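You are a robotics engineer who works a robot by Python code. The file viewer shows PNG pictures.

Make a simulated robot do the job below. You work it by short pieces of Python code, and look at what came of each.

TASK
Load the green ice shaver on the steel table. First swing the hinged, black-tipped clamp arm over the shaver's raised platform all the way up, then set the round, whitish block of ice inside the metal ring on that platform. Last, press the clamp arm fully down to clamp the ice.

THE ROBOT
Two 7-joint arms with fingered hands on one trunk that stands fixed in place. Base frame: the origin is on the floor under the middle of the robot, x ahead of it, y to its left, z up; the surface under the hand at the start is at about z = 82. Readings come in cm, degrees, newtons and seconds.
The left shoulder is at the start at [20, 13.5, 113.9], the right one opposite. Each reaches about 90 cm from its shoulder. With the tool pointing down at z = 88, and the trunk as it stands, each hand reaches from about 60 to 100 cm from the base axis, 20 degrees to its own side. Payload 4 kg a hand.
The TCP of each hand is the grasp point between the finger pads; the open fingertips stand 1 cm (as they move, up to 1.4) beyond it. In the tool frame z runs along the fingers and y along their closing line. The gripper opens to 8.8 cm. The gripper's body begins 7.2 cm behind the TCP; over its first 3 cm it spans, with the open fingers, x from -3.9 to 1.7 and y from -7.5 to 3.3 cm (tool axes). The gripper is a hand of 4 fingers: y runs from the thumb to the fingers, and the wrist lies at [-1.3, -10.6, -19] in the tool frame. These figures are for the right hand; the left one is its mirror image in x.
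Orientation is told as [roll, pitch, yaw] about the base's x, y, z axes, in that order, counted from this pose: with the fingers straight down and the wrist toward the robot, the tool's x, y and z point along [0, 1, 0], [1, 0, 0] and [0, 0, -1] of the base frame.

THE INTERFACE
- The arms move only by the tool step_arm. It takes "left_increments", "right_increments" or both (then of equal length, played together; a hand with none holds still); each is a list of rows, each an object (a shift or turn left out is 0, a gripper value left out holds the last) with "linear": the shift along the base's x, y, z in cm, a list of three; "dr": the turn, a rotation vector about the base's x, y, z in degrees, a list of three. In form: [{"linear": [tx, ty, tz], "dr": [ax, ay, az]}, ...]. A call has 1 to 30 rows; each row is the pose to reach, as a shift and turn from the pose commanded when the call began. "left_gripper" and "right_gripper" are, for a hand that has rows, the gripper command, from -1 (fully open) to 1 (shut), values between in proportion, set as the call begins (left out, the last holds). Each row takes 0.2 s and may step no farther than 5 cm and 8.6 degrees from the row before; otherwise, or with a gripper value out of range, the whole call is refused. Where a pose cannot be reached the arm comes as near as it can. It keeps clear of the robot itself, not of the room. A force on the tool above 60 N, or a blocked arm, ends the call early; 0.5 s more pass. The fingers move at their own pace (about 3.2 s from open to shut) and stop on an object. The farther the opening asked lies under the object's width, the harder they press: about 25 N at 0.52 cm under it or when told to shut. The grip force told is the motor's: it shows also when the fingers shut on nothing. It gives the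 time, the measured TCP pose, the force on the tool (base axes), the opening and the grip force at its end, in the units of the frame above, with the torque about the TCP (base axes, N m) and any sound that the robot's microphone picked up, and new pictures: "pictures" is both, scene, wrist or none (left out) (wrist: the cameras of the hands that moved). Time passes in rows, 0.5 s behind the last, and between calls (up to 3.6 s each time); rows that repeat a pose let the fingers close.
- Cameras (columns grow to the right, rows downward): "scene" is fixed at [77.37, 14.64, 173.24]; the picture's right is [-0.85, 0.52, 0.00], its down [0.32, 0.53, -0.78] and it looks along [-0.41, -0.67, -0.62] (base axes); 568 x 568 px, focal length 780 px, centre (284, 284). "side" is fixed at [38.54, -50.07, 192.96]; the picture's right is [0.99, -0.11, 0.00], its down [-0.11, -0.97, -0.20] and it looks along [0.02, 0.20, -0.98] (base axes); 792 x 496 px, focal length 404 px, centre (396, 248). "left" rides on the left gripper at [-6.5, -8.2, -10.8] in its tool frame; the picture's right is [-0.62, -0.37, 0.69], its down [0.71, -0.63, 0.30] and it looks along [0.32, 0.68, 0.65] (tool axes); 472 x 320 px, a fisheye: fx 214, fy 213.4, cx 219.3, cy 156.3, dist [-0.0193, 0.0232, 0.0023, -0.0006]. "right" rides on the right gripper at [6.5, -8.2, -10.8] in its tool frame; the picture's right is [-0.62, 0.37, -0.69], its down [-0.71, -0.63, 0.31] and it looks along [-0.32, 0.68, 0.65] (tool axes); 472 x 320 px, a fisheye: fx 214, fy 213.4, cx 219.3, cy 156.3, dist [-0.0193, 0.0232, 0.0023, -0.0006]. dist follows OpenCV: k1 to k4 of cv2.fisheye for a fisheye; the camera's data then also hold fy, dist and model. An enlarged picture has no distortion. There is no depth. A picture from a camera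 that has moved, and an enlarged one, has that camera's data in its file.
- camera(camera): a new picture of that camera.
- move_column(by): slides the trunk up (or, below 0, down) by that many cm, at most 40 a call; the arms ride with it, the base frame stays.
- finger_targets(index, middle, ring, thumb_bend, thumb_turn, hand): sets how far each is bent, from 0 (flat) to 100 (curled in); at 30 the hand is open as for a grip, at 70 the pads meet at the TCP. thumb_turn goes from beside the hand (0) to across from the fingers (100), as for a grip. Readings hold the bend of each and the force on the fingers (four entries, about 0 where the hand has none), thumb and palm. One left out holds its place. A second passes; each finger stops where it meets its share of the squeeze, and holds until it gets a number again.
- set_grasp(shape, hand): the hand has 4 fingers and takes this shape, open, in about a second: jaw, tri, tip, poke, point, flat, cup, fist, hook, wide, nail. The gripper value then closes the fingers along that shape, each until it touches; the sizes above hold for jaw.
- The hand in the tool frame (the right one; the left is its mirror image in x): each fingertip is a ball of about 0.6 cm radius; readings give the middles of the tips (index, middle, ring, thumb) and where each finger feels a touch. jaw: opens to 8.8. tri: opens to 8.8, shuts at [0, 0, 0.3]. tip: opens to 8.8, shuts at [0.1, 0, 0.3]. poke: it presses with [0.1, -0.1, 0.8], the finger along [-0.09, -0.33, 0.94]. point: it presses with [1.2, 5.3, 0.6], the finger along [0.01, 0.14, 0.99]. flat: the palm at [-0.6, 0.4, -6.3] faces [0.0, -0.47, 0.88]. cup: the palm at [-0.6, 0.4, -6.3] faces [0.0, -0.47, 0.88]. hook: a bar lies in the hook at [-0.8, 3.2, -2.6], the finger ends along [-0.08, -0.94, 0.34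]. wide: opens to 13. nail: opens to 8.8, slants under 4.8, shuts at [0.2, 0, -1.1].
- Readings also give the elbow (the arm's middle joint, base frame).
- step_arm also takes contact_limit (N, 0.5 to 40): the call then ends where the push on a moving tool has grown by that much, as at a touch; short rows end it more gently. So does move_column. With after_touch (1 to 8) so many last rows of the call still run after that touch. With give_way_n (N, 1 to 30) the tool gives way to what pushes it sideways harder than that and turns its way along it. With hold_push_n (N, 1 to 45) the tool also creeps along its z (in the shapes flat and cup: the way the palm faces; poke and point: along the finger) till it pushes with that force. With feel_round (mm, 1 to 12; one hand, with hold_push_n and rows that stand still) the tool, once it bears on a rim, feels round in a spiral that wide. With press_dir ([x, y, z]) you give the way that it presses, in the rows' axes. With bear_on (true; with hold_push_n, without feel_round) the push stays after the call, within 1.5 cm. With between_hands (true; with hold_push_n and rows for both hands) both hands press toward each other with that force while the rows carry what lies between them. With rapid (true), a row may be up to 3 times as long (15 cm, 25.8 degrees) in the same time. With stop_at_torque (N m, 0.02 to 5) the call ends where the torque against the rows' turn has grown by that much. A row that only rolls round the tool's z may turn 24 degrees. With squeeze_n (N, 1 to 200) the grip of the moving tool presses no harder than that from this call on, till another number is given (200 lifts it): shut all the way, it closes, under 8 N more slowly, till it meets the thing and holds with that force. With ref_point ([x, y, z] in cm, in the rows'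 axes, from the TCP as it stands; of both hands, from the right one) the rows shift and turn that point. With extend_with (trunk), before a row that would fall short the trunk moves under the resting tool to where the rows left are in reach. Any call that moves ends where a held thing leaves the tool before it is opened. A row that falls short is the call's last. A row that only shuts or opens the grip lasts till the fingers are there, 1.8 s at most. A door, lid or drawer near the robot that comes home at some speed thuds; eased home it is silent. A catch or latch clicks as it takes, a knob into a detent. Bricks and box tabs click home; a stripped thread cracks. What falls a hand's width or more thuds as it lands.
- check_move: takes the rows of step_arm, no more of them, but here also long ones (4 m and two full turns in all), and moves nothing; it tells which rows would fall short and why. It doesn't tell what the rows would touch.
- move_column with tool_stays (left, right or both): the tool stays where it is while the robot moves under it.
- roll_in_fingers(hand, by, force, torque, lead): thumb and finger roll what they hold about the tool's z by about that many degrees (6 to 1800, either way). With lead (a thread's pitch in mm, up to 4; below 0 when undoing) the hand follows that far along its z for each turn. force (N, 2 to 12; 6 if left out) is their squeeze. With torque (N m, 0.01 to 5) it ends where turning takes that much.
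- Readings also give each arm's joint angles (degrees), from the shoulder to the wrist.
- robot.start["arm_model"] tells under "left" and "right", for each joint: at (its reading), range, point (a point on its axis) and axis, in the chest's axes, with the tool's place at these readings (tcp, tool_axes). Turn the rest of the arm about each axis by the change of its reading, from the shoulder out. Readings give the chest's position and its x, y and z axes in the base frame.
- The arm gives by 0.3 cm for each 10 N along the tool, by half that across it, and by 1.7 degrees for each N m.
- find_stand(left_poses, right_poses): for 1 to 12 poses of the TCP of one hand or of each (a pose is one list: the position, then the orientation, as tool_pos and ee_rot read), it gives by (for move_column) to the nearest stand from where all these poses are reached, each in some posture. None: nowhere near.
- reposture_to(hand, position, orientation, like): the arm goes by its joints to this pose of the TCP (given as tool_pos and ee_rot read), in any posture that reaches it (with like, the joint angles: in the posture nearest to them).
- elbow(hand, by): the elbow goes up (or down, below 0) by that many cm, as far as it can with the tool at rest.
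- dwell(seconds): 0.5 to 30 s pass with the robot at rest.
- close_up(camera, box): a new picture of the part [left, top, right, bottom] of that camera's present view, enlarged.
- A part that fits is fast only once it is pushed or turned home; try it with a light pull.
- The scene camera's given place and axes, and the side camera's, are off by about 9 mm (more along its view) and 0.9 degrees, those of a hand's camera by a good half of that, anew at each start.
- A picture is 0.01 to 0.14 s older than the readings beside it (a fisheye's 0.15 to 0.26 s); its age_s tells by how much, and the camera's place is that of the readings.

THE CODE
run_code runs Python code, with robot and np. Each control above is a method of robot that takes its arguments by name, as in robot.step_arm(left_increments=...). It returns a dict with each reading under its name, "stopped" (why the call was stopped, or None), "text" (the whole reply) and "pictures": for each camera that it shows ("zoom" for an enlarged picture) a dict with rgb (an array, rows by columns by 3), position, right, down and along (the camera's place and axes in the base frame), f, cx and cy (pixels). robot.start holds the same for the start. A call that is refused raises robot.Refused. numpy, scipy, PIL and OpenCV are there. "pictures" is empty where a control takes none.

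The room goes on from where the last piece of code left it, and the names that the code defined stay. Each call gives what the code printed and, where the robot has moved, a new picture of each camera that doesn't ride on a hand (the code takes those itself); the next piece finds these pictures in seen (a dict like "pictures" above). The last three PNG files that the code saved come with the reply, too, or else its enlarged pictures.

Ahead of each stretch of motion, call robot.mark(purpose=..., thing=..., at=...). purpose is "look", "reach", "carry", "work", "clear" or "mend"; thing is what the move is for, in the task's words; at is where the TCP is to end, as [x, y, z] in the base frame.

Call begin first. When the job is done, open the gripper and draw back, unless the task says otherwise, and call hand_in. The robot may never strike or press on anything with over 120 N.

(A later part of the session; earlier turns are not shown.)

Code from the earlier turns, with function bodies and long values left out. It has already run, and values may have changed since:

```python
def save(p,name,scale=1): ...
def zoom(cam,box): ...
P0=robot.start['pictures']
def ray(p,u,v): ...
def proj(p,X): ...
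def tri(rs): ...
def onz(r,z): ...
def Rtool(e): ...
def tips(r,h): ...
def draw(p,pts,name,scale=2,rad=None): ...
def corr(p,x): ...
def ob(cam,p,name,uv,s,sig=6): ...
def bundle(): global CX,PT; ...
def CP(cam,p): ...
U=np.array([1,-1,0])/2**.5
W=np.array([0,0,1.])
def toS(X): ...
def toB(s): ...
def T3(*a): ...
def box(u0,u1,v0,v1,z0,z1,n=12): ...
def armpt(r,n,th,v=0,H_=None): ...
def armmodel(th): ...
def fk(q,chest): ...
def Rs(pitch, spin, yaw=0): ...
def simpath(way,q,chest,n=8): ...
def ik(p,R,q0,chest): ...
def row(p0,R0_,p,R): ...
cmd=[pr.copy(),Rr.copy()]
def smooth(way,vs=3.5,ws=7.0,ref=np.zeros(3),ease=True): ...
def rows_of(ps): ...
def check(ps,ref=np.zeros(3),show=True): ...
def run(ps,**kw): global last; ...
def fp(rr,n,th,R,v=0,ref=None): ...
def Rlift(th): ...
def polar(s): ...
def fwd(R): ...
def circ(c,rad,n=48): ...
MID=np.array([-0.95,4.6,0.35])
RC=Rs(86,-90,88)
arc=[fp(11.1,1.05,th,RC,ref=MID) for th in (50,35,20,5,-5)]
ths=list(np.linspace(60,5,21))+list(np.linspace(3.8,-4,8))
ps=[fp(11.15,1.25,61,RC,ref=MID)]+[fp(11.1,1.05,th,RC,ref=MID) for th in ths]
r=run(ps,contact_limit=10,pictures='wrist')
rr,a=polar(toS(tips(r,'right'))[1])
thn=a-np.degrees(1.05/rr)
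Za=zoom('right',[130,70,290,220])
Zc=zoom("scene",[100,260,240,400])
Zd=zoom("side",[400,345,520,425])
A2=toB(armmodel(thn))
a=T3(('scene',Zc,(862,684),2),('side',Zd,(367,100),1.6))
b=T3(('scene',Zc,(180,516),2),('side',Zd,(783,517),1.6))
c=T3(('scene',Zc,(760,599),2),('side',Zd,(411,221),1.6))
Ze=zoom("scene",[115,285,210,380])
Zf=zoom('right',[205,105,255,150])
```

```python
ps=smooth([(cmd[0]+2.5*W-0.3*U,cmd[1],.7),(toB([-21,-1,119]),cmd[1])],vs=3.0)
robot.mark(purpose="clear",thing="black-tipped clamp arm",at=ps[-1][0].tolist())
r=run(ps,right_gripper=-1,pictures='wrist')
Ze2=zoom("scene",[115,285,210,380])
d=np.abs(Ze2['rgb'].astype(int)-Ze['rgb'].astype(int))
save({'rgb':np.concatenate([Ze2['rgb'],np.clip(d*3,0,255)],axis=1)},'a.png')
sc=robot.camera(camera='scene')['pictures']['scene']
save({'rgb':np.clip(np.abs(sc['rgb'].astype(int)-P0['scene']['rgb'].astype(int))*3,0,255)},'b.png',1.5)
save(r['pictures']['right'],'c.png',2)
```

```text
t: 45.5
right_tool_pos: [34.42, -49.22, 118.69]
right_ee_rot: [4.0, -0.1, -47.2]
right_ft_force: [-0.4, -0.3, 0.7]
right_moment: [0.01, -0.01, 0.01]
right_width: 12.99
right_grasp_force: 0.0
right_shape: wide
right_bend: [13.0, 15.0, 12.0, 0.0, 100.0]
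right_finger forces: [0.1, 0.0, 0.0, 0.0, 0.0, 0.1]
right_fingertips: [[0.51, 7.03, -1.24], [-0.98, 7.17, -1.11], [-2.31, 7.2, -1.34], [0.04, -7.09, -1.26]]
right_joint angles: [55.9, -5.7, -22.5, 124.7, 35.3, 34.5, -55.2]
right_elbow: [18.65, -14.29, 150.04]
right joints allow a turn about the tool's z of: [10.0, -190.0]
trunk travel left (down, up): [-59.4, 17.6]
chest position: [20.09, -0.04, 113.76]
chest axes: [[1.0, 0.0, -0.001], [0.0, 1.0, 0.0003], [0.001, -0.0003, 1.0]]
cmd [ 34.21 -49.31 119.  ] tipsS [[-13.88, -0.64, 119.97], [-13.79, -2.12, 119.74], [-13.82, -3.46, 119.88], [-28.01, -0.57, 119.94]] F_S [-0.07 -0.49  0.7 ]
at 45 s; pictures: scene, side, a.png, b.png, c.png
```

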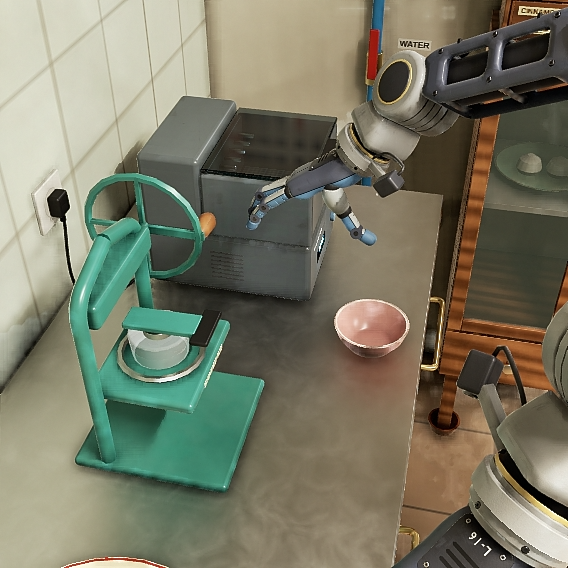

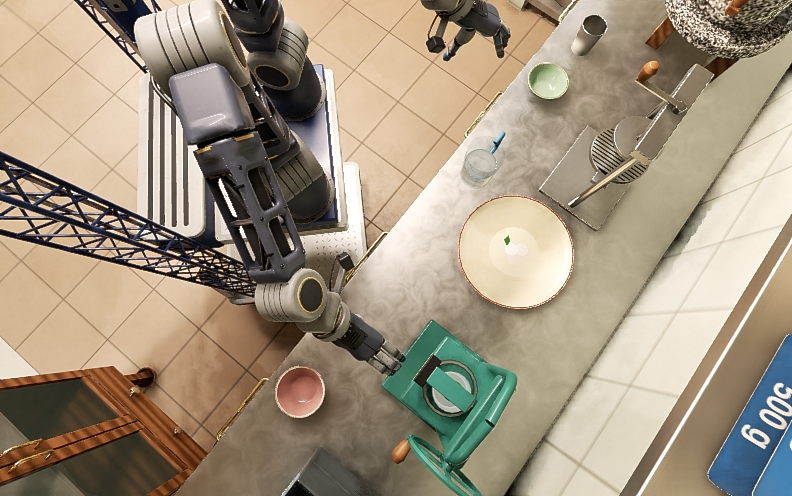

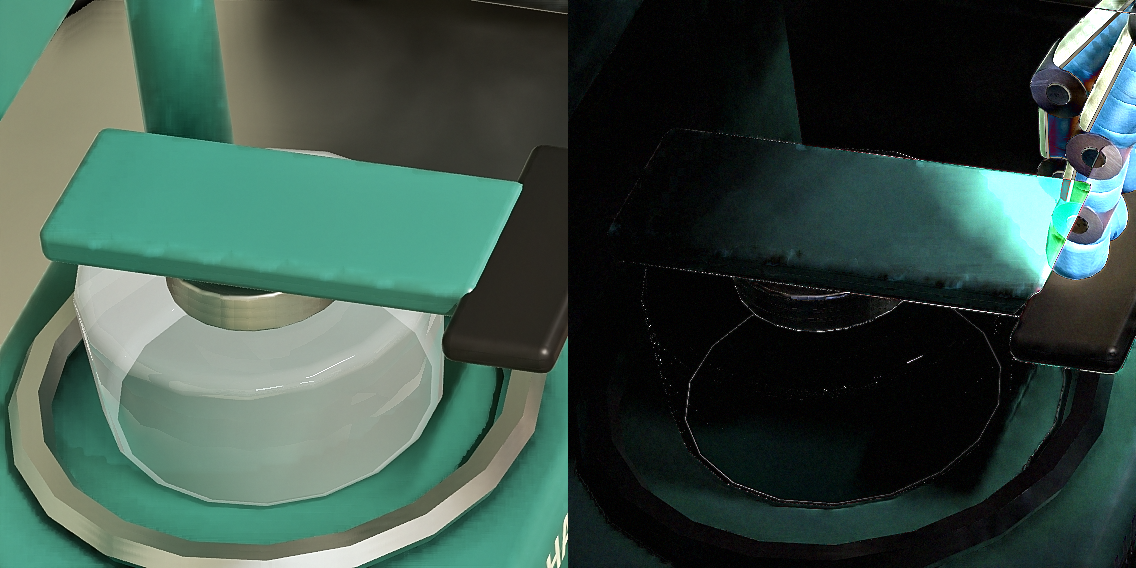

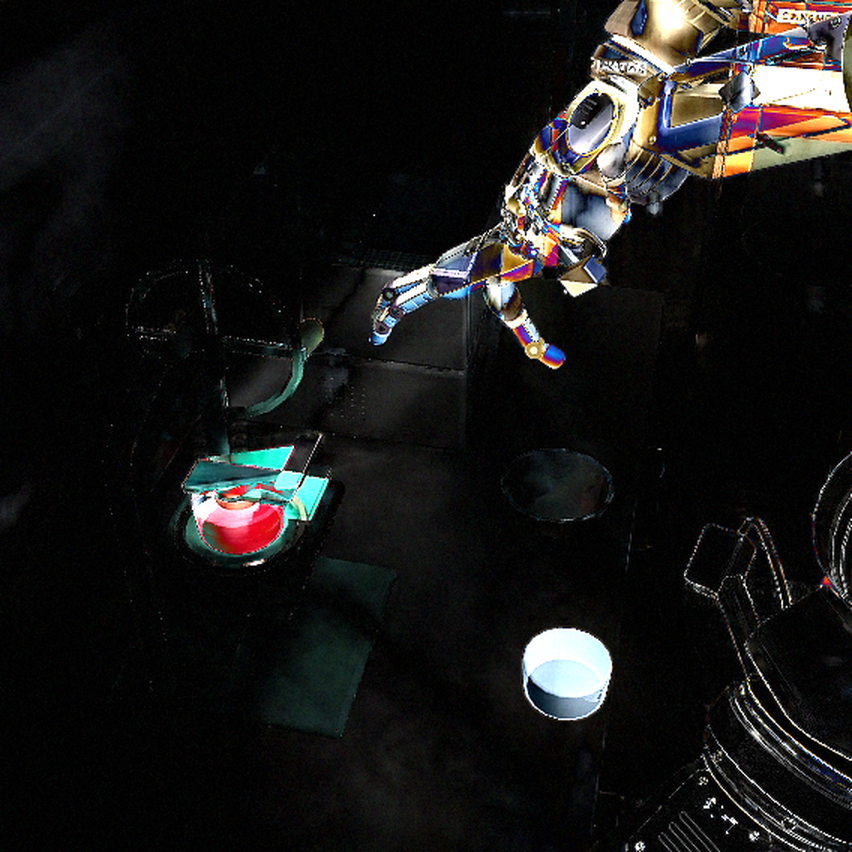

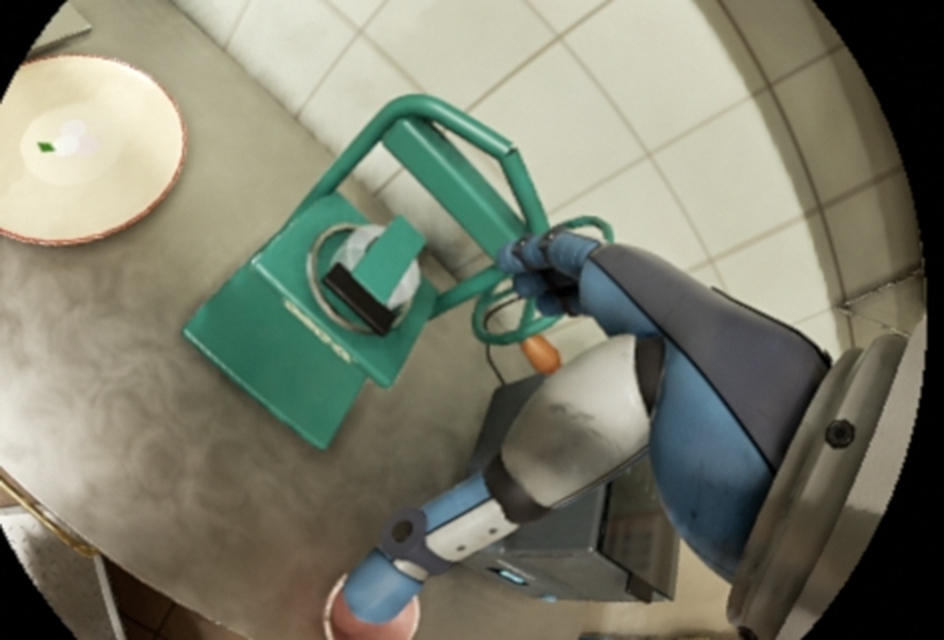

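Request:
hand_in()

```text
Handed in.
```

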